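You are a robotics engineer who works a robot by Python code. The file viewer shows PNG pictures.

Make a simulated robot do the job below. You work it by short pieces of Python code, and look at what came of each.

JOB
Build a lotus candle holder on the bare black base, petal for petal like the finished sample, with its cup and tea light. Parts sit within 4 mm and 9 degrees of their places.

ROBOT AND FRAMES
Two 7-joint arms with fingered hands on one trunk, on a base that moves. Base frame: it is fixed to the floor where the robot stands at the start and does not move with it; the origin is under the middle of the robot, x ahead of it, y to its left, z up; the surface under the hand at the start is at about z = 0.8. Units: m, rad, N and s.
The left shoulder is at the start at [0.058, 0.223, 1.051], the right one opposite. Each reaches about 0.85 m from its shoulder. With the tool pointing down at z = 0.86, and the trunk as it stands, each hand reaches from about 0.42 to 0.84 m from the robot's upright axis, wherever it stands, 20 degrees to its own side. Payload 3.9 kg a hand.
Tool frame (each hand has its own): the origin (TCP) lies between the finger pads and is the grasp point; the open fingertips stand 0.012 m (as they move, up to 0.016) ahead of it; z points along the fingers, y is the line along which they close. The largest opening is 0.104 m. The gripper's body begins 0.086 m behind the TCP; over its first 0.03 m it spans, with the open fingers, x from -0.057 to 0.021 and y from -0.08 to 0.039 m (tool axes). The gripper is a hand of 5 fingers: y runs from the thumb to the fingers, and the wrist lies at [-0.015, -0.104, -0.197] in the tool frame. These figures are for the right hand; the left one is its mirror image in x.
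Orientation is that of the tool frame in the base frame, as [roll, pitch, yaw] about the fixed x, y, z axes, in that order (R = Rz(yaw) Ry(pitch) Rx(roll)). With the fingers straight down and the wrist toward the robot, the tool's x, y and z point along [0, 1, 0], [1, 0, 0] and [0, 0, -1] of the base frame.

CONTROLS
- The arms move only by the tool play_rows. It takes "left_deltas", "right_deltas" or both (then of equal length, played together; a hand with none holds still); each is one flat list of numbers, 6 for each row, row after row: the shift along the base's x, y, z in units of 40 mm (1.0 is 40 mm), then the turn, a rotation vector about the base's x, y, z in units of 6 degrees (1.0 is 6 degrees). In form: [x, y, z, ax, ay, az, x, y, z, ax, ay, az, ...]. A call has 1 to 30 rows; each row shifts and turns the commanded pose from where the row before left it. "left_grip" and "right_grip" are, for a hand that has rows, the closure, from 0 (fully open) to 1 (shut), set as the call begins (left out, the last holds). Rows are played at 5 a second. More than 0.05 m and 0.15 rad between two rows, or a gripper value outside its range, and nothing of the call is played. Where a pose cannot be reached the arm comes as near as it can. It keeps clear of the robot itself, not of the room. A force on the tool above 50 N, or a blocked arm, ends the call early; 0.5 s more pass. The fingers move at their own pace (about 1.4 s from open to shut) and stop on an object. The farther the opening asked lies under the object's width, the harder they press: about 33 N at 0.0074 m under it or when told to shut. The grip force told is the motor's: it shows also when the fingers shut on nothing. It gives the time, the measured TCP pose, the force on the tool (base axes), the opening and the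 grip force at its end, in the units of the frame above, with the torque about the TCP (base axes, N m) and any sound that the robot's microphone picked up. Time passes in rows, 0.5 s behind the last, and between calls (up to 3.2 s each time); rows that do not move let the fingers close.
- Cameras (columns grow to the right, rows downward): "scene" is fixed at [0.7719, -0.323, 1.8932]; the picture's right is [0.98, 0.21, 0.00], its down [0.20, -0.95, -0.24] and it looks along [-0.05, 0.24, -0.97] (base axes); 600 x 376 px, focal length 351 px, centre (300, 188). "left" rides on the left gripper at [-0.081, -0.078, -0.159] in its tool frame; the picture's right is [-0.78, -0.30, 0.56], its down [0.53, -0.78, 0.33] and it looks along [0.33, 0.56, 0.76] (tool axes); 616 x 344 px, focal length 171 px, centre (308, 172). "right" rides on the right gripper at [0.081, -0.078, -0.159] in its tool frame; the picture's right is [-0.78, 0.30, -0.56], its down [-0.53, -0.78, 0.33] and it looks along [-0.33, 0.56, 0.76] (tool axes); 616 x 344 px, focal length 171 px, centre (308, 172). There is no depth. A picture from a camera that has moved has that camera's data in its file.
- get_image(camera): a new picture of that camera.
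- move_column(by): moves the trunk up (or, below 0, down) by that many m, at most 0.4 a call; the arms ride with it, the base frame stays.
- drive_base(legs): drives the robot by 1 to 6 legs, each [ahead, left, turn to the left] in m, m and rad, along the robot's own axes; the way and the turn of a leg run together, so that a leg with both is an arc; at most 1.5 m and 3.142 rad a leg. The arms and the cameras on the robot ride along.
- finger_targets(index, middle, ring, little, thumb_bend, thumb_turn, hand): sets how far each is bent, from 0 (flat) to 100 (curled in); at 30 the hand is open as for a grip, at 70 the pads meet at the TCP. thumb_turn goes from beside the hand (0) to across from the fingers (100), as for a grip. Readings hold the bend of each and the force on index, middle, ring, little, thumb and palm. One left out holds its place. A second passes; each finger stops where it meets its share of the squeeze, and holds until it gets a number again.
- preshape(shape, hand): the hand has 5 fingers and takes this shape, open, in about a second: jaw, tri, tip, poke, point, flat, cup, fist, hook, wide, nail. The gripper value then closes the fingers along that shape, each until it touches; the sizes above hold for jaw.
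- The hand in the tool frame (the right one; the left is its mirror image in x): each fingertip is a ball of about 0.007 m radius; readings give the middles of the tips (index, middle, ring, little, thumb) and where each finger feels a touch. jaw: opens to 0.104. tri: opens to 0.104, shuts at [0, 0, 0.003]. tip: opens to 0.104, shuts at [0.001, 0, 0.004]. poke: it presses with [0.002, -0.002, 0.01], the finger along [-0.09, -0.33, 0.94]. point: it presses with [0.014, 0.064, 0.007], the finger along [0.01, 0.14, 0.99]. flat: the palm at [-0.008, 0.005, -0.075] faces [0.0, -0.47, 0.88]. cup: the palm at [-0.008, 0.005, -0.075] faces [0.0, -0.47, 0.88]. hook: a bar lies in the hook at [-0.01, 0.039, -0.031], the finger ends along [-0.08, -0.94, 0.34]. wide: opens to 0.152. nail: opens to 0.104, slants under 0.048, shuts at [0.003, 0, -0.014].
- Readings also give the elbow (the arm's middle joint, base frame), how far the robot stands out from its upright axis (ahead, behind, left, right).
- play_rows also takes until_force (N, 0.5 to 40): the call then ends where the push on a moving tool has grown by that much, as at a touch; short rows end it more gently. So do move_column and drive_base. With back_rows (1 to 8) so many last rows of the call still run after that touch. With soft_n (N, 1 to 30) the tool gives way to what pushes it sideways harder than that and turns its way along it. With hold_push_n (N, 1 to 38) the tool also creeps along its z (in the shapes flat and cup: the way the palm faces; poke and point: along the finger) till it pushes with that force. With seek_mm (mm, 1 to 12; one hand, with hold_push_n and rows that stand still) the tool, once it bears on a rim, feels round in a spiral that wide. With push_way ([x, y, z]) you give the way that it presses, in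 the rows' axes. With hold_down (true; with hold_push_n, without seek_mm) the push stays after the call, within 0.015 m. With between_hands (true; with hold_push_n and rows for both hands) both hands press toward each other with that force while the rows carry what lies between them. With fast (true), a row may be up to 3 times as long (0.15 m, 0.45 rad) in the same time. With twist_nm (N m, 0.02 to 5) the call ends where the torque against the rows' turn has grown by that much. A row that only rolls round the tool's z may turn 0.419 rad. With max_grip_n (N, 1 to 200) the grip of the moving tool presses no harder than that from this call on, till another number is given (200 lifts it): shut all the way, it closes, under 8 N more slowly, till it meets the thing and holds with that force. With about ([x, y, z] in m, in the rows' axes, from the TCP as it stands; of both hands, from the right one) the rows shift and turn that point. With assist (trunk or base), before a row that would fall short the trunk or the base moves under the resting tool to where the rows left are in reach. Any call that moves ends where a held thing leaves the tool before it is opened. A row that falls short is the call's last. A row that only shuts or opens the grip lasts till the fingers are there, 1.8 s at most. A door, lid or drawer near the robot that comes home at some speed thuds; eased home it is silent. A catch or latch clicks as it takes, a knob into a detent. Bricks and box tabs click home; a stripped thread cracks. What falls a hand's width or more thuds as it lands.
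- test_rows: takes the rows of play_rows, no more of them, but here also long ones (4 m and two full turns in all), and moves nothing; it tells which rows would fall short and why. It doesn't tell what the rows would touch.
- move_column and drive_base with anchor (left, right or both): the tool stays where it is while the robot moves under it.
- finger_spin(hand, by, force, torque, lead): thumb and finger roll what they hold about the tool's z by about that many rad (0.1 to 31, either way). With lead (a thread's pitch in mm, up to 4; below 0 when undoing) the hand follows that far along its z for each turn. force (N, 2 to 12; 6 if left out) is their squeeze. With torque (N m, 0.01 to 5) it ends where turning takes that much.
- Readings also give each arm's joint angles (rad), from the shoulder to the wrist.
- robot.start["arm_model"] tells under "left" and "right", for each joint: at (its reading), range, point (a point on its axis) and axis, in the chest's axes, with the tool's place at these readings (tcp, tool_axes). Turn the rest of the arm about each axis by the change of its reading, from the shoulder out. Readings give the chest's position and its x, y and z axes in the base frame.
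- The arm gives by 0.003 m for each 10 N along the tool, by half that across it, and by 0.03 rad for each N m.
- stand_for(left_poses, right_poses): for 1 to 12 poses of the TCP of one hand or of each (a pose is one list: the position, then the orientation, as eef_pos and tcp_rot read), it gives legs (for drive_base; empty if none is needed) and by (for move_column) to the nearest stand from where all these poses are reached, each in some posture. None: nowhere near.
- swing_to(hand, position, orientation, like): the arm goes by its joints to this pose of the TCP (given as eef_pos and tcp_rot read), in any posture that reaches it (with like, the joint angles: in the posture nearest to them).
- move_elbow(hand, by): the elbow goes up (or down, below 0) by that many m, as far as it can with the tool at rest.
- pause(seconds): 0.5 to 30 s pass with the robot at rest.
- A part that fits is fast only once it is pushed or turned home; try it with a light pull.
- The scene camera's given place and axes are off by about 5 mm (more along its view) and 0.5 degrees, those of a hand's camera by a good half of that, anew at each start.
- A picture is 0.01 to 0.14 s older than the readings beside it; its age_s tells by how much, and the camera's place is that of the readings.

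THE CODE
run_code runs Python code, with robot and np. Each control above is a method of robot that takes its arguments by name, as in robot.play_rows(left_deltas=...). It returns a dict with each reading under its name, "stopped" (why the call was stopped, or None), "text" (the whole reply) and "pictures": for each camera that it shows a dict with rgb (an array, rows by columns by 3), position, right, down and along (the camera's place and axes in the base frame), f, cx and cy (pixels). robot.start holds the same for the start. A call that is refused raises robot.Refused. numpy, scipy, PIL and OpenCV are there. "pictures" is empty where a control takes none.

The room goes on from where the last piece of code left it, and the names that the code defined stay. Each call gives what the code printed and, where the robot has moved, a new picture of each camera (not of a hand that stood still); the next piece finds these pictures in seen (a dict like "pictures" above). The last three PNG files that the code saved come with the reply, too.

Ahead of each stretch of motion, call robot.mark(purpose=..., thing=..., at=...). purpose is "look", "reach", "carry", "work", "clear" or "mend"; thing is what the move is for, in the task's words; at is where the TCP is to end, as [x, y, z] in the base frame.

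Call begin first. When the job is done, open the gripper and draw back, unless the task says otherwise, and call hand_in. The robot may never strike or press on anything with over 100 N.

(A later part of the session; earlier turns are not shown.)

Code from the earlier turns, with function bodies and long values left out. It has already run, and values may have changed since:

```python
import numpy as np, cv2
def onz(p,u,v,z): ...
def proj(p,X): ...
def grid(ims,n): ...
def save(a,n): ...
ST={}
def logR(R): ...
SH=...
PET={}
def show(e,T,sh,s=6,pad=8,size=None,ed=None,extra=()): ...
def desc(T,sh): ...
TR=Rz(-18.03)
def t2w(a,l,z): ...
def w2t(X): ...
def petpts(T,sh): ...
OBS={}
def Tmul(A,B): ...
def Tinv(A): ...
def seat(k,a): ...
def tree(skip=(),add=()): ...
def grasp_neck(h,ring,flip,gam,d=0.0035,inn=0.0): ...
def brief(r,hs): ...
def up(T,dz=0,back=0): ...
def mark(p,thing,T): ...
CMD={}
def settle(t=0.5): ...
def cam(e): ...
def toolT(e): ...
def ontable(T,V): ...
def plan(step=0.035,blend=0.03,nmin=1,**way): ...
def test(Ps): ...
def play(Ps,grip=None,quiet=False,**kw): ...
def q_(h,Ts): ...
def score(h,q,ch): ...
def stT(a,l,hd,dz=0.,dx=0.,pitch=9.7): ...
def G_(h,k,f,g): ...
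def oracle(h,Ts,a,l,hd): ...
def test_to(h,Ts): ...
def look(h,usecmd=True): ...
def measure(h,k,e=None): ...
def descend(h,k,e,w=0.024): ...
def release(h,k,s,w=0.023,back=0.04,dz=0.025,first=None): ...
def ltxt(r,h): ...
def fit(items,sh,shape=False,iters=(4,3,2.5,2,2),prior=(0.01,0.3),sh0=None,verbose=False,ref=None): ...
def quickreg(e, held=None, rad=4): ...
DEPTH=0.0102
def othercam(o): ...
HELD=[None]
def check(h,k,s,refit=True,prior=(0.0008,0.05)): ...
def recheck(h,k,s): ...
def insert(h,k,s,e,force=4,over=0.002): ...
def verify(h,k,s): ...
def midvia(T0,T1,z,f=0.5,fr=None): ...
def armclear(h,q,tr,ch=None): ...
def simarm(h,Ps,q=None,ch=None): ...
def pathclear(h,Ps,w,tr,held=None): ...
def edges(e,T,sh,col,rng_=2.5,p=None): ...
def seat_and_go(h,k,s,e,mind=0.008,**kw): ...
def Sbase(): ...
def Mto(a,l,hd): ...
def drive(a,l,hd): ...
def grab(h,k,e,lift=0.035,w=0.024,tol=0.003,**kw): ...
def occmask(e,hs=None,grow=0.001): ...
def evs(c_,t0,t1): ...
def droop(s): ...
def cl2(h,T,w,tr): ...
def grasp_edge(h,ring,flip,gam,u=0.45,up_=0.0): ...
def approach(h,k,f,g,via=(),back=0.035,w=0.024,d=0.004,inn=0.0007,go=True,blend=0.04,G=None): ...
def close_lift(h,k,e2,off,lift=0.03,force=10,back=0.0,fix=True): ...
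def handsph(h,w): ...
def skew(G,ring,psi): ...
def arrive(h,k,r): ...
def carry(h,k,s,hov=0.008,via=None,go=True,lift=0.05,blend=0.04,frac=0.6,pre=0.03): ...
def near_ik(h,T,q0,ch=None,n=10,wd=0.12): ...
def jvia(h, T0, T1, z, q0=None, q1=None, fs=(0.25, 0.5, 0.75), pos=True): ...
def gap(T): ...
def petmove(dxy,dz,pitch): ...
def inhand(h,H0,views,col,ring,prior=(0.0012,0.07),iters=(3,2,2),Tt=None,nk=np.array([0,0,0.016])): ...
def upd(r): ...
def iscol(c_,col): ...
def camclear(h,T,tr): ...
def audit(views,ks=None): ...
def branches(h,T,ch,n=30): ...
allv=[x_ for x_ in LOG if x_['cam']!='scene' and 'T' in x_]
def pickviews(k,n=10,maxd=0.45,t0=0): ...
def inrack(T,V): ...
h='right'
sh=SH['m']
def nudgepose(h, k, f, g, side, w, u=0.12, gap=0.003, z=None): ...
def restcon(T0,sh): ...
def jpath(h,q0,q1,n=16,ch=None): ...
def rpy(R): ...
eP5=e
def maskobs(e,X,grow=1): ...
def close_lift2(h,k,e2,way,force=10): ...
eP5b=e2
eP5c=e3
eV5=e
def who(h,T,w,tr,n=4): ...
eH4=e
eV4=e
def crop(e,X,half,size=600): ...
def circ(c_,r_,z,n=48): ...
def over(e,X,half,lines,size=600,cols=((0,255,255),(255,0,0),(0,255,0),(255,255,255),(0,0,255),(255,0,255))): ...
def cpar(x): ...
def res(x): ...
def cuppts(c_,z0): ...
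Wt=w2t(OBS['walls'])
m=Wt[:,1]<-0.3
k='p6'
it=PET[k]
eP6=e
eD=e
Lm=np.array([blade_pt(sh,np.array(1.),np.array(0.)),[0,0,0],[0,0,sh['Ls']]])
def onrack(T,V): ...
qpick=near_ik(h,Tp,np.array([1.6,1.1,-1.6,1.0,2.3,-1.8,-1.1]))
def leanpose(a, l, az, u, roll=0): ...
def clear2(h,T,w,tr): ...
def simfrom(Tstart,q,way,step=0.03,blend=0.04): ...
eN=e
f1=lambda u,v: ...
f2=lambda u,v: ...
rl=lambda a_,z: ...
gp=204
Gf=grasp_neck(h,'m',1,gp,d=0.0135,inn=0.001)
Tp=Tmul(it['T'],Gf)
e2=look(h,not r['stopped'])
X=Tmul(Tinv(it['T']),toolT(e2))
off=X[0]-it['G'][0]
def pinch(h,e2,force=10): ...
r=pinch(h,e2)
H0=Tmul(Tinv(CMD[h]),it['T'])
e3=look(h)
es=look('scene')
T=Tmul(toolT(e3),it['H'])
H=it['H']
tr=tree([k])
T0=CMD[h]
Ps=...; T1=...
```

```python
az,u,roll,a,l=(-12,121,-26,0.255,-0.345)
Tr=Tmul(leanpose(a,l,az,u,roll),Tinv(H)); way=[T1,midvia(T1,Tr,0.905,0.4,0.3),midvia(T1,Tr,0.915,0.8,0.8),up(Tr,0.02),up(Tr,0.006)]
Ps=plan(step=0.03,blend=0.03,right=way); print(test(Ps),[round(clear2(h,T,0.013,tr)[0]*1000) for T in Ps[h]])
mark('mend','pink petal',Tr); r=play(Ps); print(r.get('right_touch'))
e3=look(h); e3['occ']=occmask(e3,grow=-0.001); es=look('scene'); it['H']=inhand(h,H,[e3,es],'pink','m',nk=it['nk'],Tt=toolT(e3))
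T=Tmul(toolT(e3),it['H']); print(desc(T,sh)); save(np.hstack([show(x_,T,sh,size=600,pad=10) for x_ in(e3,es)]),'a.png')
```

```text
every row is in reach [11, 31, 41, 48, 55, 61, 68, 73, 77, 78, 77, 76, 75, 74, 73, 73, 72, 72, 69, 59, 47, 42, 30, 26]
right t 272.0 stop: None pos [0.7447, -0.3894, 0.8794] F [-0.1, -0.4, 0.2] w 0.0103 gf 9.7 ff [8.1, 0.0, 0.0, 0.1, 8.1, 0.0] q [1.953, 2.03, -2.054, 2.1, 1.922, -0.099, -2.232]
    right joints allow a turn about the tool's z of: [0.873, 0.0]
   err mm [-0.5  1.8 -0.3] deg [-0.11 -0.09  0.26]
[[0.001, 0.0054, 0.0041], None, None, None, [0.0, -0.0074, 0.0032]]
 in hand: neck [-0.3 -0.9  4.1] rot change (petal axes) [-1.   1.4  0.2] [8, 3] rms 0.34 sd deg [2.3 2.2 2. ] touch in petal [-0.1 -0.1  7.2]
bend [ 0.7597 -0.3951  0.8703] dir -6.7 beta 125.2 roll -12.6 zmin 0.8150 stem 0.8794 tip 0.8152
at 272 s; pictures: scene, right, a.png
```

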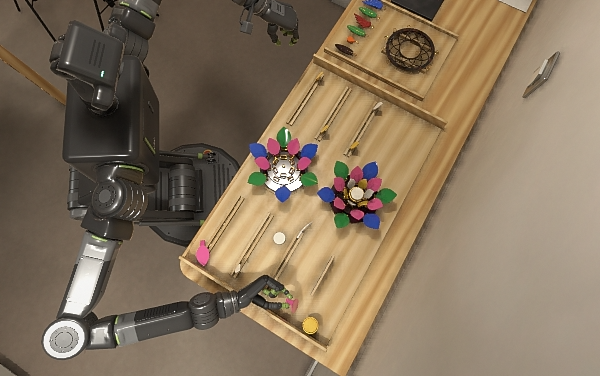

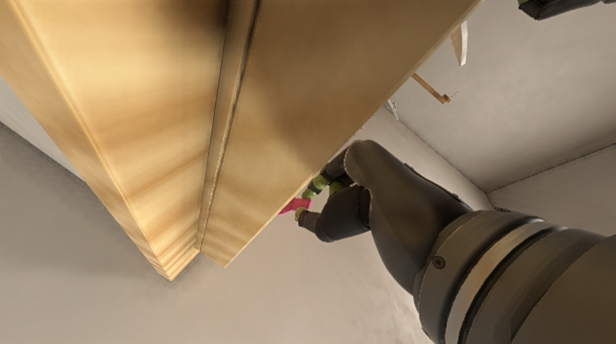

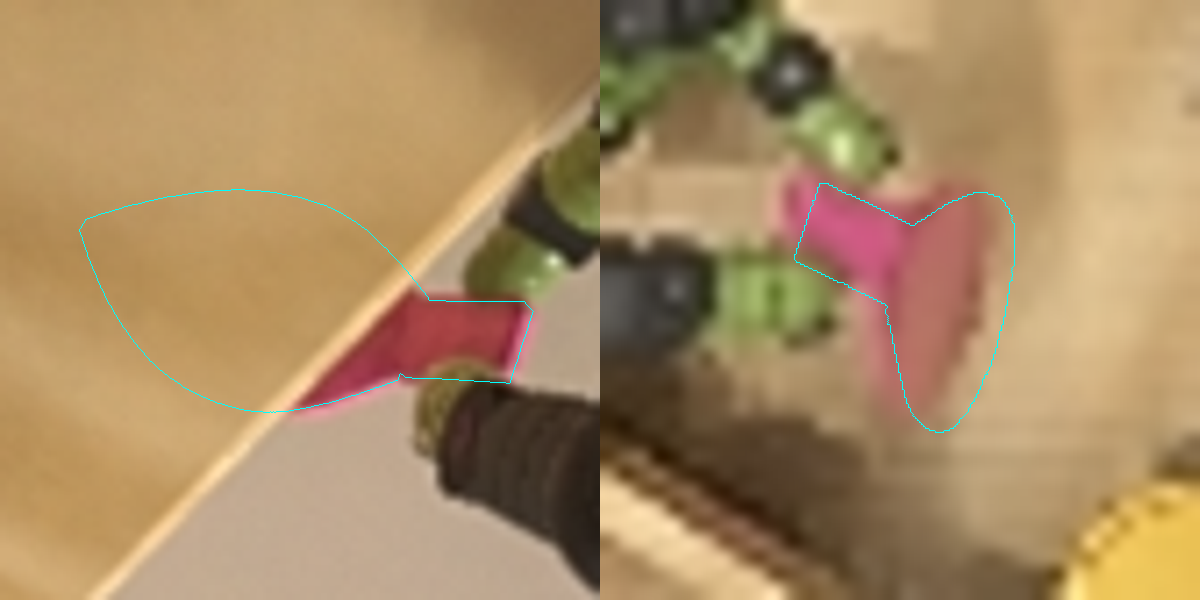

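```python
T0=CMD[h]; back=TR@np.array([-np.cos(np.radians(az)),-np.sin(np.radians(az)),0])
r=play({h:[up(T0,-0.003),up(T0,-0.0055),(T0[0]+back*0.004+[0,0,-0.0075],T0[1])]},until_force=3); print(r.get('right_touch'))
r=play({h:[CMD[h]]},grip={h:0.03})
es=look('scene'); X=t2w(0.22,-0.337,0.82); a_,box,k_=crop(es,X,30,720); print(box,k_); save(a_,'a.png')
```

```text
right t 273.2 stop: None pos [0.7422, -0.3881, 0.8727] F [0.3, 0.0, 0.4] w 0.0103 gf 9.4 ff [8.1, 0.0, 0.0, 0.1, 8.1, 0.1] q [1.976, 2.039, -2.093, 2.103, 1.918, -0.091, -2.25]
    right joints allow a turn about the tool's z of: [0.873, 0.0]
   err mm [0.4 1.1 0.5] deg [-0.11 -0.09  0.26]
[[0.0011, 0.006, 0.0044], None, None, None, [0.0012, -0.0081, 0.0029]]
right t 274.9 stop: None pos [0.7435, -0.3871, 0.8712] F [-0.1, -0.2, -0.8] w 0.0301 gf 0.0 ff [0.1, 0.1, 0.1, 0.1, 0.1, 0.1] q [1.972, 2.035, -2.093, 2.103, 1.916, -0.087, -2.248]
    right joints allow a turn about the tool's z of: [0.873, 0.0]
   err mm [ 1.7  2.1 -1. ] deg [-0.11 -0.09  0.26]
[259 271 319 331] 12.0
at 275 s; pictures: scene, right, a.png
```

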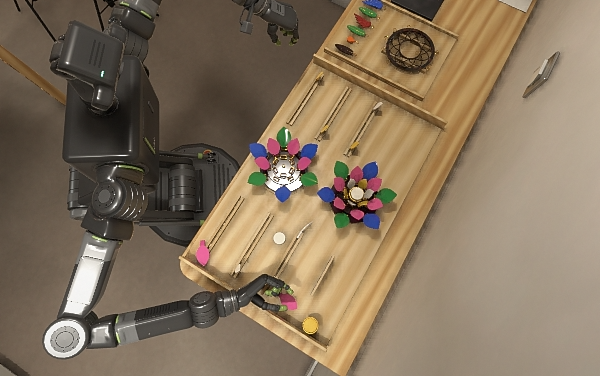

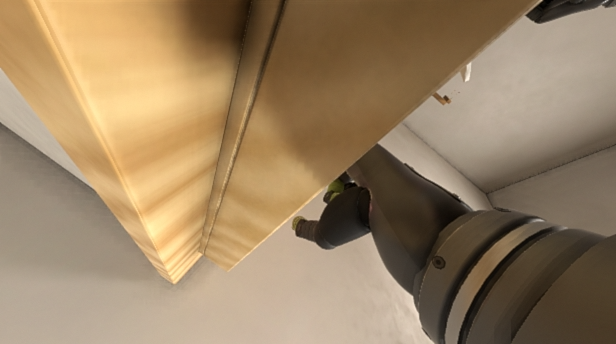

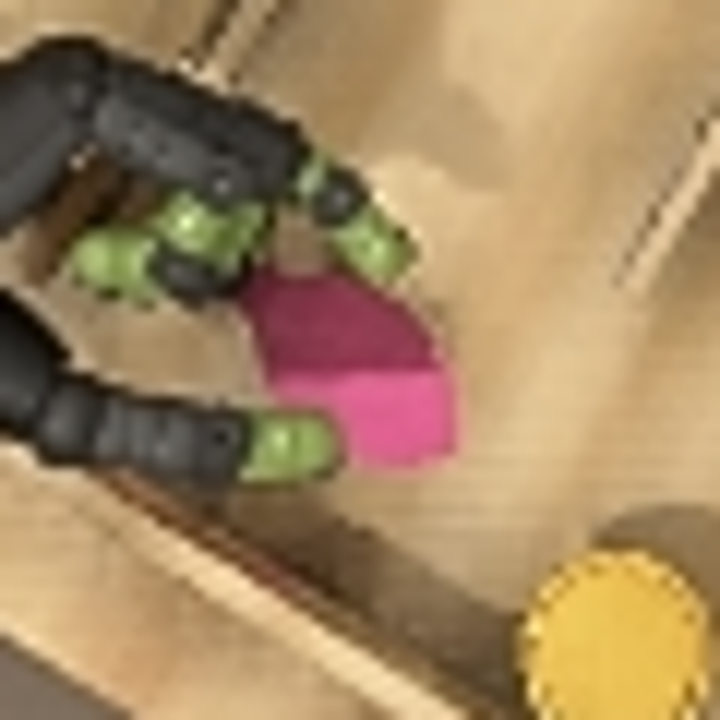

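```python
HELD[0]=None
tipX=onz(cam(es),259+455/12,271+455/12,0.811); X2=onz(cam(es),259+255/12,271+285/12,0.821); d=w2t(tipX)-w2t(X2); az0=np.degrees(np.arctan2(d[1],d[0])); print(w2t(tipX),az0)
def ontab(T,V): Z=(T[0]+V@T[1].T)[:,2]; return np.r_[ontable(T,V),(Z[124]-0.8108)/0.0005]
it['T']=leanpose(*w2t(tipX)[:2],az0,64); it['views']=[es]; it['con']=ontab
fit([it],sh,iters=(4,3,2,2),ref=es); print(desc(it['T'],sh),it['n'],it['rms'])
save(show(es,it['T'],sh,size=600,pad=10,ed=edges(es,it['T'],sh,'pink')),'a.png')
it['T']=(it['T'][0]+TR@[0.003,0,0],it['T'][1])
tr=tree([k])
for g in (36,40,43):
    G=grasp_neck(h,'m',1,g,d=0.003,inn=-0.0007); Tp=Tmul(it['T'],G); print(g,cl2(h,Tp,0.024,tr),np.round(near_ik(h,Tp,qpick,n=3),2))
```

```text
[ 0.2494 -0.3458  0.811 ] -9.207354121842569
bend [ 0.7201 -0.3837  0.8214] dir -26.6 beta 63.2 roll -0.0 zmin 0.8108 stem 0.8108 tip 0.8108 [30] 0.20716535013836318
36  21 racks  14 walls  [ 1.45  1.37 -1.42  1.09  2.36 -1.51 -0.99]
40  21 racks  15 walls  [ 1.7   1.41 -1.72  1.17  2.39 -1.41 -1.03]
43  21 racks  15 walls  [ 1.74  1.44 -1.75  1.23  2.36 -1.36 -1.02]
at 275 s; pictures: a.png
```

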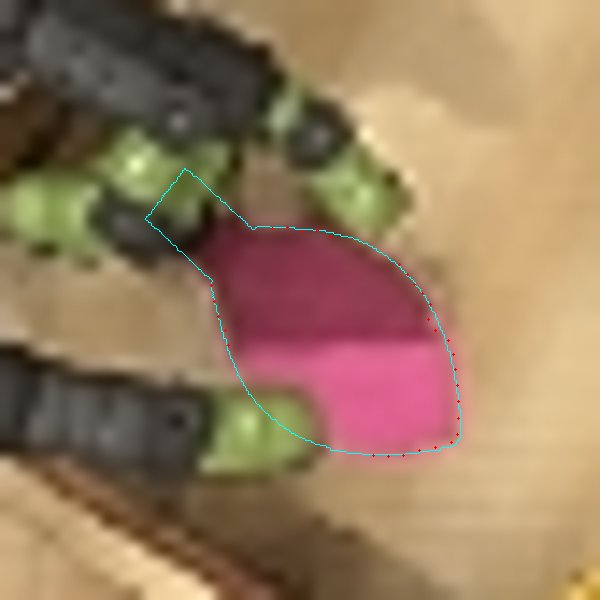

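```python
G=grasp_neck(h,'m',1,38,d=0.003,inn=-0.0007); Tp=Tmul(it['T'],G); it['G']=G; it['nk']=G[0]+0.003*G[1][:,2]
T0=CMD[h]; Tpre=up(Tp,0.035); print('turn',np.degrees(np.linalg.norm(logR(Tpre[1]@T0[1].T))))
def mv(T0,T1,z,f,fr): return midvia(T0,T1,z,f,fr)
way=[mv(T0,Tpre,0.895,0.1,0.08),mv(T0,Tpre,0.90,0.4,0.45),mv(T0,Tpre,0.885,0.85,0.9),Tpre]
Ps=plan(blend=0.03,right=way); print(len(Ps[h]),test(Ps)); print([round(clear2(h,T,0.03,tree())[0]*1000) for T in Ps[h]]); print(np.round([np.r_[q,er*1000] for q,er in simarm(h,Ps[h])],2))
```

```text
turn 108.27818128292535
19 every row is in reach
[27, 40, 49, 50, 50, 50, 50, 50, 49, 47, 45, 43, 41, 40, 38, 35, 28, 25, 24]
[[ 1.83  2.01 -1.97  2.11  1.91 -0.07 -2.15  0.18]
 [ 1.51  1.98 -1.68  2.12  1.89 -0.05 -1.96  0.11]
 [ 1.28  1.98 -1.44  2.12  1.91 -0.09 -1.8   0.14]
 [ 1.17  1.98 -1.31  2.1   1.93 -0.17 -1.68  0.02]
 [ 1.13  1.97 -1.22  2.07  1.96 -0.28 -1.59  0.03]
 [ 1.1   1.95 -1.15  2.03  2.   -0.4  -1.51  0.01]
 [ 1.08  1.92 -1.08  1.98  2.03 -0.52 -1.44  0.01]
 [ 1.07  1.89 -1.01  1.93  2.06 -0.64 -1.37  0.01]
 [ 1.05  1.85 -0.96  1.86  2.09 -0.76 -1.31  0.01]
 [ 1.03  1.8  -0.91  1.8   2.11 -0.88 -1.25  0.01]
 [ 1.02  1.75 -0.86  1.72  2.12 -0.99 -1.18  0.01]
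 [ 1.01  1.69 -0.82  1.65  2.13 -1.1  -1.12  0.01]
 [ 1.01  1.63 -0.78  1.57  2.13 -1.22 -1.06  0.  ]
 [ 1.02  1.57 -0.75  1.48  2.13 -1.33 -1.01  0.  ]
 [ 1.03  1.5  -0.74  1.4   2.12 -1.43 -0.95  0.  ]
 [ 1.05  1.45 -0.73  1.31  2.13 -1.52 -0.9   0.  ]
 [ 1.06  1.39 -0.75  1.22  2.14 -1.58 -0.87  0.01]
 [ 1.05  1.36 -0.76  1.16  2.15 -1.61 -0.86  0.  ]
 [ 1.05  1.35 -0.76  1.15  2.15 -1.62 -0.86  0.05]]
at 275 s; pictures: scene
```

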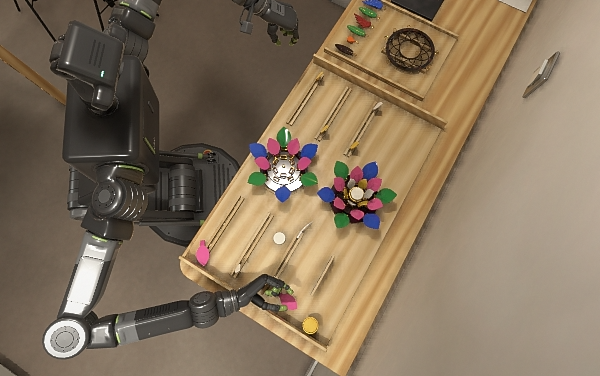

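```python
way=[mv(T0,Tpre,0.892,0.12,0.17),mv(T0,Tpre,0.90,0.4,0.48),mv(T0,Tpre,0.885,0.85,0.9),Tpre]
Ps=plan(blend=0.03,right=way); tx=test(Ps); print(len(Ps[h]),tx); print([round(clear2(h,T,0.03,tree())[0]*1000) for T in Ps[h]],pathclear(h,Ps[h],0.024,tree())); Q_=simarm(h,Ps[h]); print(np.round([q[5] for q,er in Q_],2))
if 'every row' in tx and min(armclear(h,q,tr) for q,_ in Q_)>0.03:
    mark('reach','pink petal',Tp); r=play(Ps,grip={h:0.024}); e=look(h); quickreg(e); es=look('scene'); it['views']=list(it['views'])+[es,e]; e=measure(h,k,e)
    Tp=Tmul(it['T'],it['G']); print(cl2(h,Tp,0.024,tree([k])))
```

```text
19 every row is in reach
[25, 36, 43, 46, 47, 48, 48, 49, 49, 47, 45, 43, 42, 40, 38, 35, 28, 25, 24] hand 14 32 44 48 49 49 50 51 51 49 47 45 44 42 40 37 31 27 25 (floor)
  arm min 71 end 125 q [1.02, 1.35, -0.72, 1.15, 2.14, -1.63, -0.85] elbow z 1.008
[-0.07 -0.04 -0.07 -0.16 -0.27 -0.39 -0.51 -0.63 -0.75 -0.87 -0.98 -1.1  -1.21 -1.33 -1.43 -1.53 -1.59 -1.62 -1.63]
right t 279.3 stop: None pos [0.7246, -0.3824, 0.8562] F [-0.7, -0.3, -0.5] w 0.0237 gf 0.1 ff [0.0, 0.1, 0.0, 0.0, 0.0, 0.1] q [1.04, 1.361, -0.737, 1.159, 2.159, -1.621, -0.85]
    right joints allow a turn about the tool's z of: [2.094, -0.524]
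   err mm [ 2.6  1.8 -0.9] deg [ 0.3  -0.06 -0.22]
 was bend [ 0.723  -0.3846  0.8214] dir -26.6 beta 63.2 roll -0.0 zmin 0.8108 stem 0.8108 tip 0.8108
 now bend [ 0.7221 -0.3851  0.8213] dir -27.1 beta 63.2 roll -0.0 zmin 0.8107 stem 0.8107 tip 0.8107 [31, 15, 20] [0.4 0.4 0.5]
 21 racks  14 walls
at 279 s; pictures: scene, right, a.png
```

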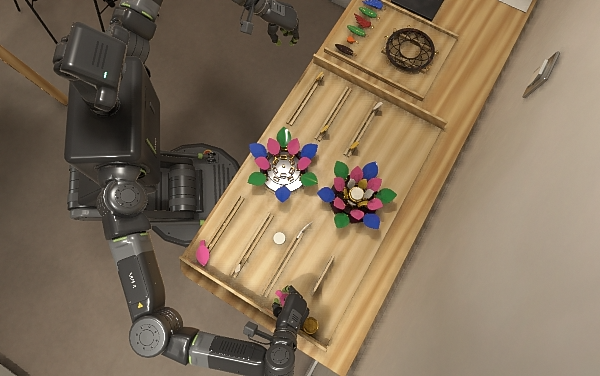

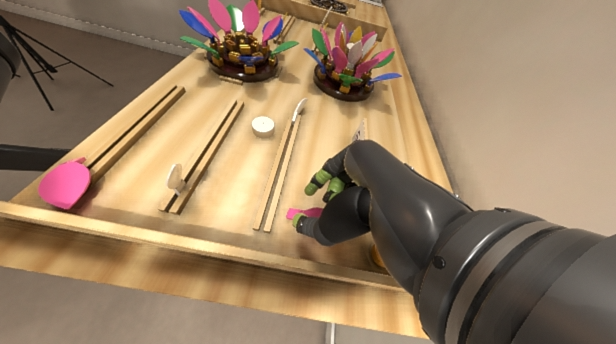

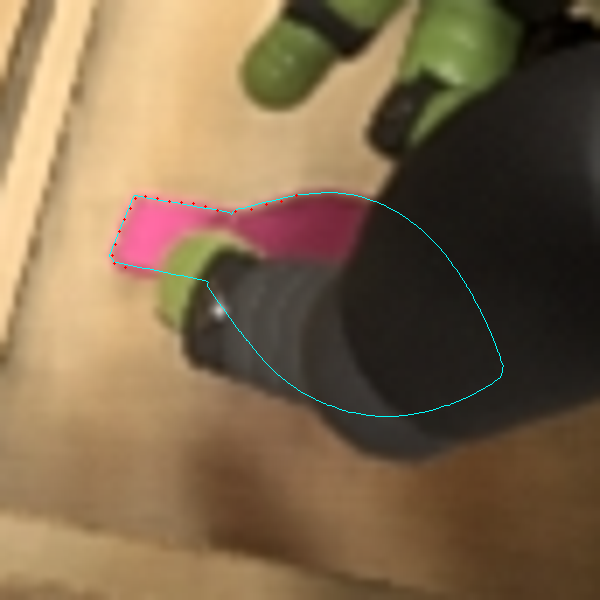

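```python
it['G']=G=grasp_neck(h,'m',1,38,d=0.003,inn=-0.0005); it['nk']=G[0]+0.003*G[1][:,2]
Tp=Tmul(it['T'],it['G']); CMD[h]=toolT(e)
r=play(plan(step=0.012,right=[up(Tp,0.015),Tp]),until_force=5,quiet=True)
e2,off=arrive(h,k,r); print(ST.get('right_touch'),desc(it['T'],sh))
def balls(h,e2,T): X=Tmul(Tinv(T),toolT(e2)); print(' ball centres in petal',np.round((X[0]+np.array(ST[h+'_fingertips'])[[0,4]]@X[1].T)*1000,1).tolist())
balls(h,e2,it['T']); save(show(e2,it['T'],sh,size=600,pad=10),'a.png')
```

```text
right t 281.5 stop: None pos [0.7234, -0.3833, 0.8211] F [0.7, -0.5, 2.1] w 0.0237 gf 0.0 ff [0.1, 0.1, 0.0, 0.0, 1.4, 0.0] q [0.962, 1.358, -0.752, 1.157, 2.171, -1.557, -0.911]
    right joints allow a turn about the tool's z of: [3.491, -0.524]
 offset from grasp (petal frame) mm [ 0.2 -0.2 -0.8] world [-0.6  0.1 -0.5] 25 [ 0.  -0.2 -0.2]
[None, None, None, None, [-0.0055, -0.0218, 0.0127]] bend [ 0.7237 -0.385   0.8215] dir -26.7 beta 63.2 roll 0.1 zmin 0.8109 stem 0.8109 tip 0.8109
 ball centres in petal [[1.6, 18.7, 15.6], [-0.5, -21.0, 16.9]]
at 281 s; pictures: scene, right, a.png
```

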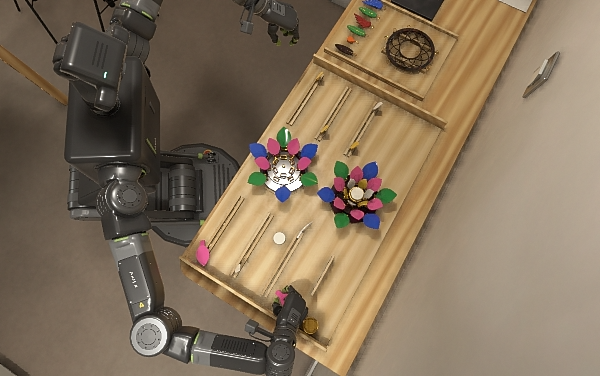

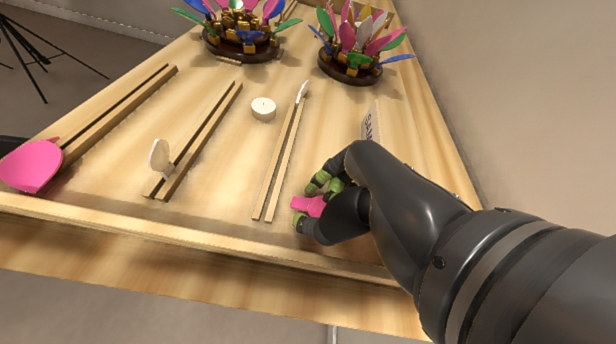

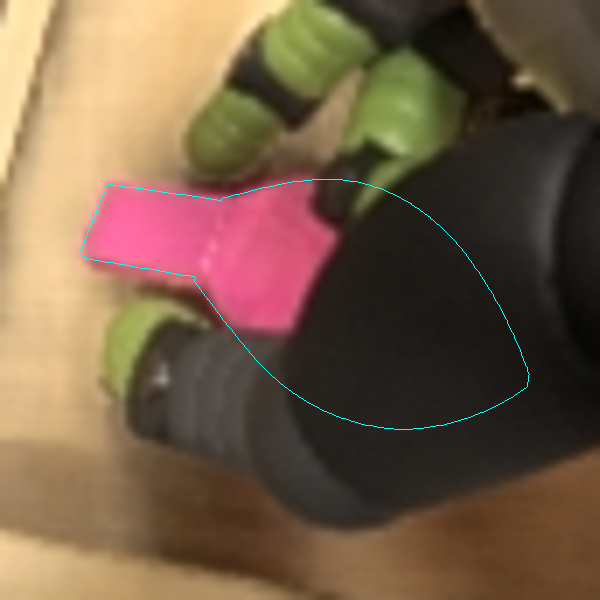

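```python
def lift2(h,k,W):
    it=PET[k]; sh=SH[it['ring']]; H0=Tmul(Tinv(CMD[h]),it['T']); mark('carry',it['col']+' petal',W[-1])
    r=play(plan(step=0.016,blend=0.01,**{h:W}),quiet=True); print(' lifted',r['stopped'],'w',r[h+'_width'],'gf',r[h+'_grasp_force'],r[h+'_finger forces'],r.get(h+'_touch'))
    e3=look(h); e3['occ']=occmask(e3,grow=-0.001); it['H']=inhand(h,H0,[e3],it['col'],it['ring'],nk=it['nk']); it['hv']=[e3]
    T=Tmul(toolT(e3),it['H']); save(show(e3,T,sh,size=500,pad=10,ed=edges(e3,T,sh,it['col'])),'a.png'); return e3
Tc=toolT(e2); CMD[h]=Tc; Tc=(Tc[0]+it['T'][1][:,2]*0.001+[0,0,0.0001],Tc[1])
r=play({h:[Tc,Tc]},grip={h:0.0},max_grip_n=10,quiet=True); r=settle(0.8) if r[h+'_grasp_force']<3 else r
print(' closed w',r[h+'_width'],'gf',r[h+'_grasp_force'],r[h+'_finger forces'],r[h+'_force'],'touch',r.get(h+'_touch'))
if r[h+'_grasp_force']>8: it['con']=None; e3=lift2(h,k,[(CMD[h][0]+TR@[-0.003,0.004,0.04],CMD[h][1])])
```

```text
closed w 0.0085 gf 9.6 [9.7, 0.0, 0.0, 0.1, 9.9, 0.1] [0.4, 0.4, 0.3] touch [[0.0005, 0.007, 0.0044], None, None, None, [0.0004, -0.0068, 0.0025]]
 lifted None w 0.0085 gf 10.1 [9.7, 0.1, 0.0, 0.0, 9.8, 0.1] [[0.0008, 0.0067, 0.0043], None, None, None, [0.0003, -0.0068, 0.0034]]
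 in hand: neck [-0.7 -0.   2.9] rot change (petal axes) [-0.1 -0.3  0.2] [13] rms 0.51 sd deg [2.1 2.2 1.6] touch in petal [ 0.1 -0.  16.2]
at 285 s; pictures: scene, right, a.png
```

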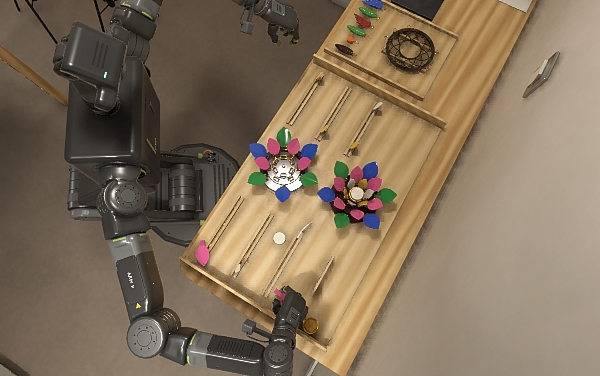

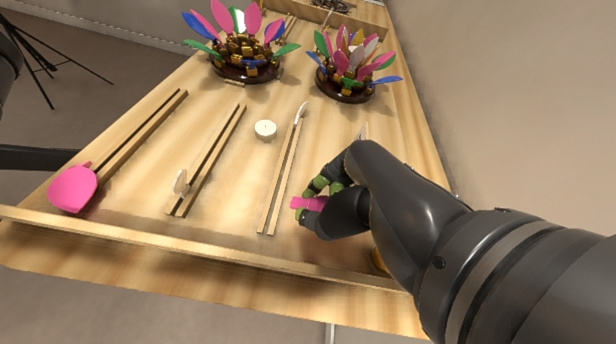

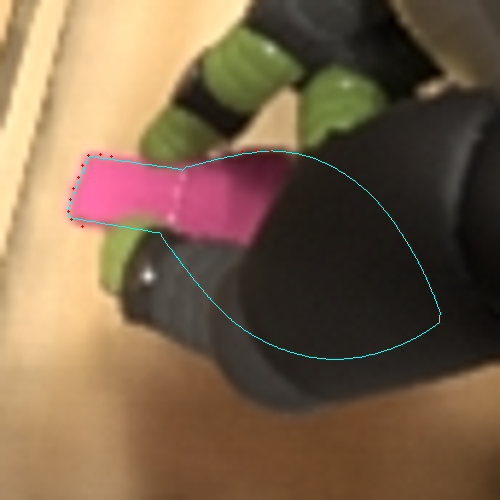

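```python
s=('m',-30); H=it['H']; T0=CMD[h]; Tpl=Tmul(seat(*s),Tinv(H)); Th=up(Tpl,DEPTH+0.008)
print('turn',np.degrees(np.linalg.norm(logR(Th[1]@T0[1].T))))
via=[midvia(T0,Th,0.91,0.06,0.04),midvia(T0,Th,0.945,0.4,0.4),midvia(T0,Th,0.945,0.88,0.92)]
carry(h,k,s,via=via,go=False)
Ps=plan(blend=0.04,right=via+[up(Th,0.03),Th]); print(np.round([np.r_[q,er*1000] for q,er in simarm(h,Ps[h])],2))
```

```text
turn 66.17363107987944
15 every row is in reach
hand 39 59 83 84 70 66 71 78 63 55 57 53 28 17 12 (p4)
  petal 41 53 64 82 74 70 75 71 53 47 51 48 27 11 9
  arm min 45 end 45 q [1.43, 0.58, -1.28, 2.23, 0.51, -1.96, 0.65] elbow z 0.969 | seated  -0 base    2 base  
[[ 1.05  1.37 -0.71  1.21  2.14 -1.63 -0.79  0.16]
 [ 1.09  1.39 -0.69  1.28  2.12 -1.62 -0.72  0.02]
 [ 1.11  1.43 -0.68  1.43  2.09 -1.54 -0.61  0.06]
 [ 1.12  1.46 -0.67  1.63  2.   -1.43 -0.46  0.12]
 [ 1.16  1.45 -0.66  1.79  1.87 -1.37 -0.3   0.1 ]
 [ 1.21  1.4  -0.66  1.94  1.7  -1.37 -0.12  0.09]
 [ 1.27  1.31 -0.68  2.06  1.51 -1.42  0.06  0.11]
 [ 1.32  1.2  -0.73  2.16  1.33 -1.52  0.22  0.12]
 [ 1.39  1.06 -0.8   2.23  1.15 -1.64  0.35  0.1 ]
 [ 1.45  0.91 -0.9   2.27  0.98 -1.78  0.45  0.07]
 [ 1.5   0.76 -1.02  2.28  0.83 -1.91  0.53  0.05]
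 [ 1.5   0.65 -1.13  2.26  0.69 -1.98  0.58  0.03]
 [ 1.48  0.57 -1.23  2.23  0.58 -2.    0.63  0.01]
 [ 1.45  0.57 -1.27  2.23  0.53 -1.97  0.65  0.  ]
 [ 1.43  0.58 -1.28  2.23  0.51 -1.96  0.65  0.08]]
at 285 s; pictures: scene
```

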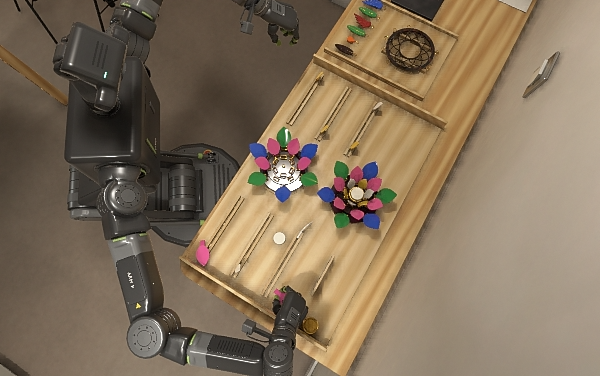

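```python
e=carry(h,k,s,via=via)
```

```text
15 every row is in reach
hand 39 59 83 84 70 66 71 78 63 55 57 53 28 17 12 (p4)
  petal 41 53 64 82 74 70 75 71 53 47 51 48 27 11 9
  arm min 45 end 45 q [1.43, 0.58, -1.28, 2.23, 0.51, -1.96, 0.65] elbow z 0.969 | seated  -0 base    2 base  
right t 288.8 stop: None pos [0.6687, -0.0347, 0.8758] F [-0.5, 0.0, -0.2] w 0.0085 gf 9.9 ff [9.7, 0.1, 0.0, 0.0, 9.7, 0.0] q [1.693, 0.609, -1.545, 2.244, 0.674, -1.848, 0.864]
    right joints allow a turn about the tool's z of: [1.745, -4.014]
   err mm [-2.2  1.5 -0.9] deg [0.01 0.01 0.02]
rms 0.65 base [ 0.6416 -0.0037] -18.04 [0.066  0.0456 0.0285] [0.8391 0.8491 0.859 ] sd [0.0002 0.0002 0.0003]
 mounts [-0.0821 -0.0766 -0.159 ] [ 0.0817 -0.0786 -0.159 ]
 tool corr mm [(0.6, -0.7, -0.5), (0.7, 0.7, -0.3), (0.1, 0.4, 0.4), (0.3, -0.5, -0.2), (0.4, -0.4, -0.1), (0.3, 0.4, 0.2)]
 socks 4 [0.2 0.2 0.1 0.8]
 in hand: neck [-1.   0.   2.8] rot change (petal axes) [0.3 0.3 0.2] [11, 0, 7] rms 0.57 sd deg [1.5 1.2 1.4] touch in petal [-0.1 -0.  16. ]
 stem end in socket frame [-1.5 -0.3  7.6] [0.3 0.4 0.3]
at 289 s; pictures: scene, right, a.png
```

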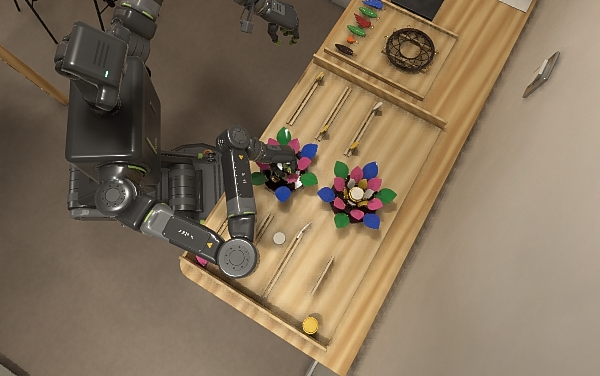

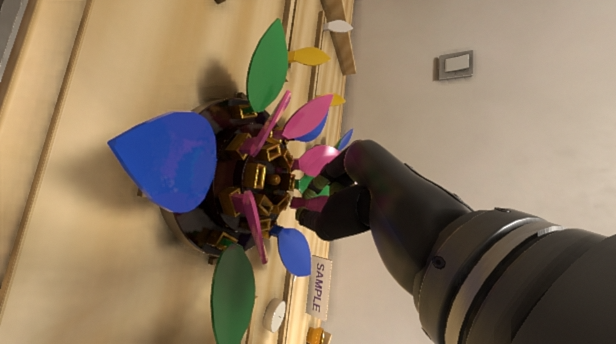

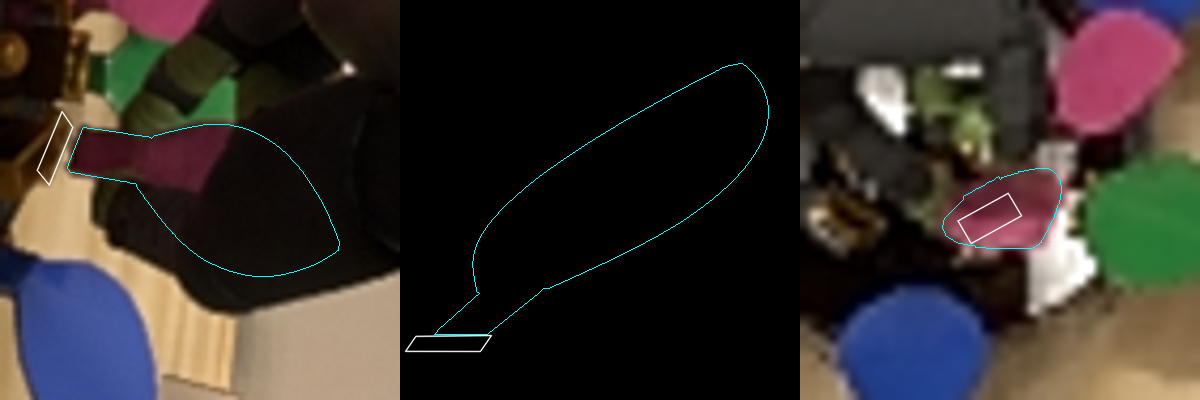

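```python
eH6=e; e=seat_and_go(h,k,s,e,mind=0.0075)
```

```text
None of 12 [0.4, 0.4, 1.8] w 0.0085 gf 9.9 [11.2, 0.0, 0.0, 0.0, 9.6, 0.1] []
 in hand: neck [-1.   0.1  2.5] rot change (petal axes) [ 0.8  0.3 -0. ] [5, 0, 3] rms 0.45 sd deg [3.  2.9 1.8] touch in petal [-0.4  0.2 15.8]
 stem end in socket frame [  0.2  -0.3 -10.9] [ 0.7  0.3 -0.3]
 tips over rim [[0.1, 10.7, 3.7], [0.6, -12.5, 5.8]]
right t 294.9 stop: None pos [0.6544, -0.0182, 0.9129] F [0.8, 0.0, 0.0] w 0.0243 gf 0.0 ff [0.0, 0.0, 0.0, 0.0, 0.0, 0.1] q [1.901, 0.524, -1.639, 2.225, 0.862, -1.838, 0.977]
    right joints allow a turn about the tool's z of: [1.92, -3.84]
 placed p6 ('m', -30) [  0.1   0.8 -10.4] [2.1 1.1 0.8] [31, 0, 6]
at 295 s; pictures: scene, right, a.png, b.png
```

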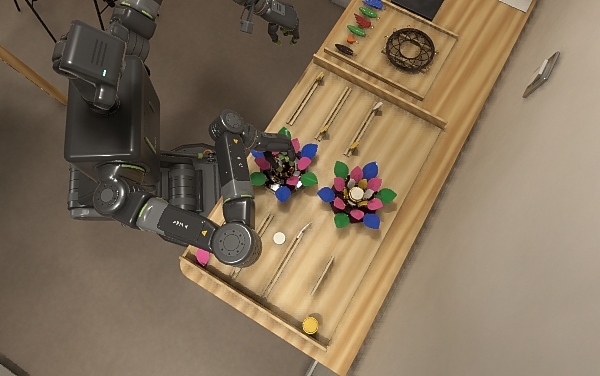

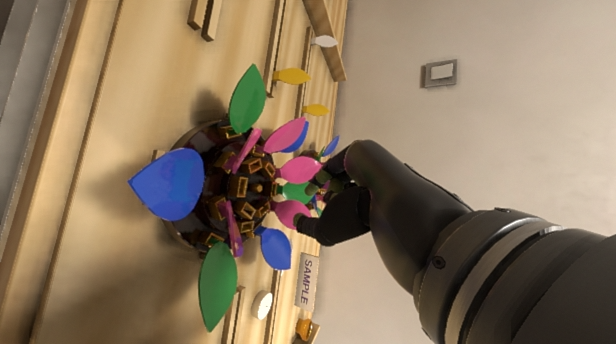

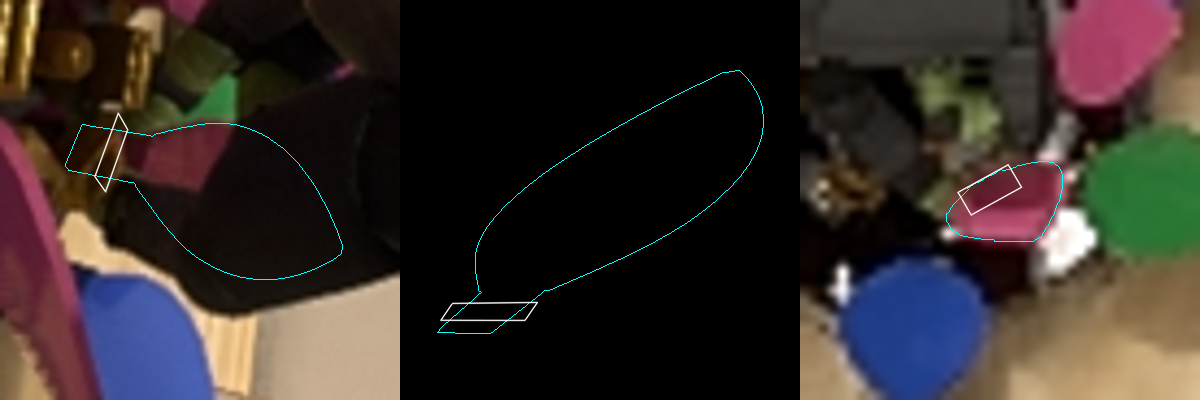

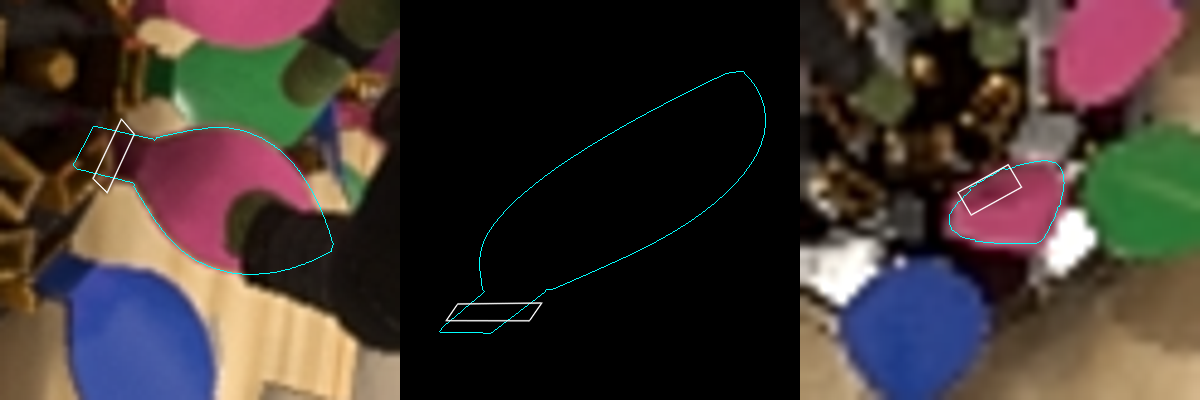

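```python
eV6=e; PET['p6']['T']=droop(('m',-30)); PET['p4']['T']=droop(('m',30))
k='p2'; it=PET[k]; print(desc(it['T'],sh),len(it['views']),it.get('con'))
vs=pickviews(k,n=8,maxd=0.5,t0=200); print([(v['cam'],v['t']) for v in vs])
it['views']=list(it['views'])+[v for v in vs if not any(v is x_ for x_ in it['views'])]
fit([it],sh,iters=(3,2,2)); print(desc(it['T'],sh),it['n'],np.round(it['sd']*1000,1))
print('neck',np.round(w2t(it['T'][0]+it['T'][1]@[0,0,0.017]),4),'stem end',np.round(w2t(it['T'][0]),4),'tip',np.round(w2t(it['T'][0]+it['T'][1]@Lm[0]),4))
save(grid([show(v,it['T'],sh,size=400,pad=14) for v in vs[:6]],3),'a.png')
Wt=w2t(OBS['walls']); m=(Wt[:,0]<-0.1)&(np.abs(Wt[:,1]+0.3)<0.005); print(np.unique(Wt[m][:,[0,2]].round(4),axis=0))
```

```text
bend [ 0.4547 -0.2944  0.8261] dir -69.2 beta 57.1 roll 0.7 zmin 0.8136 stem 0.8136 tip 0.8217 11 None
[]
bend [ 0.4547 -0.2947  0.8263] dir -69.2 beta 57.0 roll 0.7 zmin 0.8138 stem 0.8138 tip 0.8221 [58, 69, 0, 37, 0, 50, 20, 62, 53, 65, 66] [0.3 0.5 0.6 6.  6.5 3.6]
neck [-0.0903 -0.3318  0.8243] stem end [-0.0991 -0.3207  0.8151] tip [-0.0512 -0.3803  0.8227]
Traceback (most recent call last):
  File "code164", line 8, in <module>
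    save(grid([show(v,it['T'],sh,size=400,pad=14) for v in vs[:6]],3),'a.png')
         ~~~~^^^^^^^^^^^^^^^^^^^^^^^^^^^^^^^^^^^^^^^^^^^^^^^^^^^^^^^^
  File "code3", line 8, in grid
    h=max(i.shape[0] for i in ims); w=max(i.shape[1] for i in ims)
ValueError: max() iterable argument is empty
at 295 s; pictures: none, as the robot has not moved
```

```python
for v in [eP5,eP5b,eP5c,eV5,eH4,eV4,eP6,eD,eN,eH6,eV6,e2,e3]+PET['p6']['hv']:
    if not any(v is x_ for x_ in allv): allv.append(v)
vs=[eP6,eN,e2]
it['views']=list(it['views'])+vs
fit([it],sh,iters=(3,2,2)); print(desc(it['T'],sh),it['n'],np.round(it['sd']*1000,1))
print('neck',np.round(w2t(it['T'][0]+it['T'][1]@[0,0,0.017]),4),'stem end',np.round(w2t(it['T'][0]),4),'tip',np.round(w2t(it['T'][0]+it['T'][1]@Lm[0]),4))
good=[v for v,n in zip(it['views'],it['n']) if n>40]; print([(v['cam'],v['t']) for v in good])
save(grid([show(v,it['T'],sh,size=400,pad=18) for v in good[-9:]],3),'a.png')
Wt=w2t(OBS['walls']); m=(Wt[:,0]<-0.1)&(np.abs(Wt[:,1]+0.3)<0.005); print(np.unique(Wt[m][:,[0,2]].round(4),axis=0))
```

```text
bend [ 0.4545 -0.2956  0.8247] dir -68.6 beta 56.1 roll -0.9 zmin 0.8119 stem 0.8119 tip 0.8214 [58, 68, 0, 37, 0, 51, 22, 64, 53, 65, 65, 14, 68, 41] [0.3 0.3 0.4 3.9 5.4 3.3]
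neck [-0.0902 -0.3329  0.8226] stem end [-0.0992 -0.3221  0.8131] tip [-0.0507 -0.381   0.822 ]
[('scene', 0.0), ('right', 0.0), ('right', 6.8), ('right', 42.4), ('left', 53.8), ('left', 137.3), ('left', 146.6), ('right', 262.3), ('right', 281.5)]
[]
at 295 s; pictures: a.png
```

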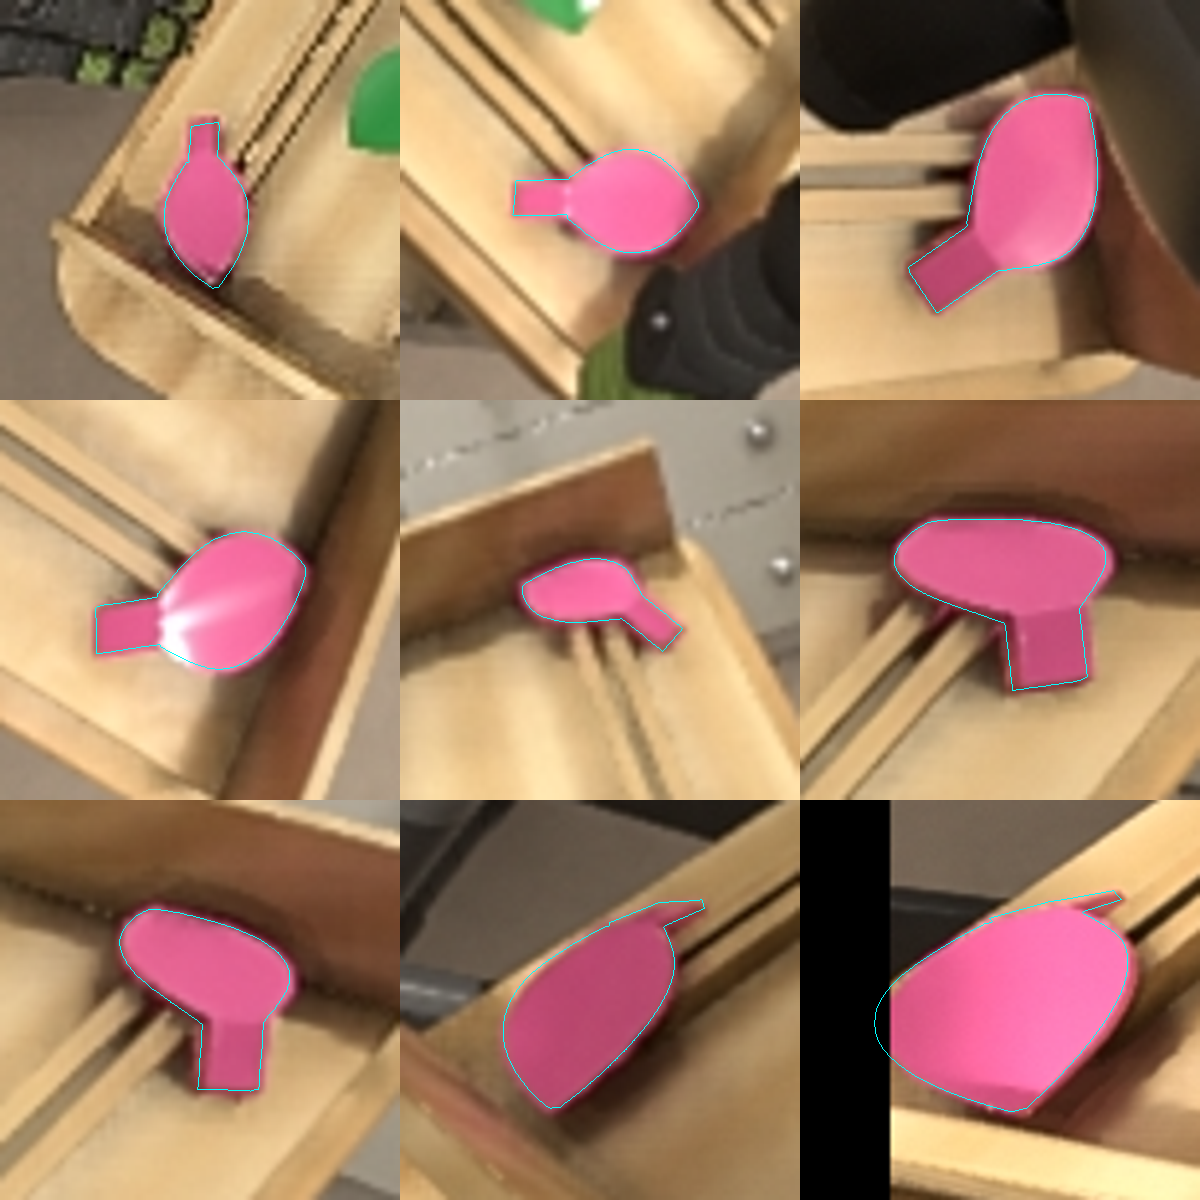

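```python
X0=t2w(0.10,-0.196,0.82); es=look('scene')
cands_=[(np.linalg.norm(cam(v)['position']-X0),v) for v in allv+PET['p3'].get('hv',[])+[x_ for x_ in PET['p3']['views']] if v['cam']!='scene']
vv=[]
for d_,v in sorted(cands_,key=lambda x_:x_[0]):
    uv=proj(cam(v),X0); z=(X0-cam(v)['position'])@cam(v)['along']
    if z>0.03 and 20<uv[0]<596 and 20<uv[1]<324 and v['t']>150 and not any(v is x_ for x_ in vv): vv.append(v)
ims=[]
for v in vv[:6]:
    a,box,k_=crop(v,X0,int(0.035*171/((X0-cam(v)['position'])@cam(v)['along']))+4,500); print(v['t'],box,k_,np.round(w2t(cam(v)['position']),3)); ims.append(a)
save(grid(ims,3),'a.png')
```

```text
196.4 [157 152 251 246] 5.319148936170213 [ 0.03  -0.177  0.967]
262.3 [269 133 317 181] 10.416666666666666 [ 0.208 -0.341  1.046]
281.5 [235  81 287 133] 9.615384615384615 [ 0.175 -0.413  1.001]
259.1 [216 198 266 248] 10.0 [-0.012 -0.196  1.106]
251.9 [191 109 243 161] 9.615384615384615 [ 0.153 -0.409  1.039]
284.6 [240 104 288 152] 10.416666666666666 [ 0.172 -0.41   1.041]
at 295 s; pictures: a.png
```

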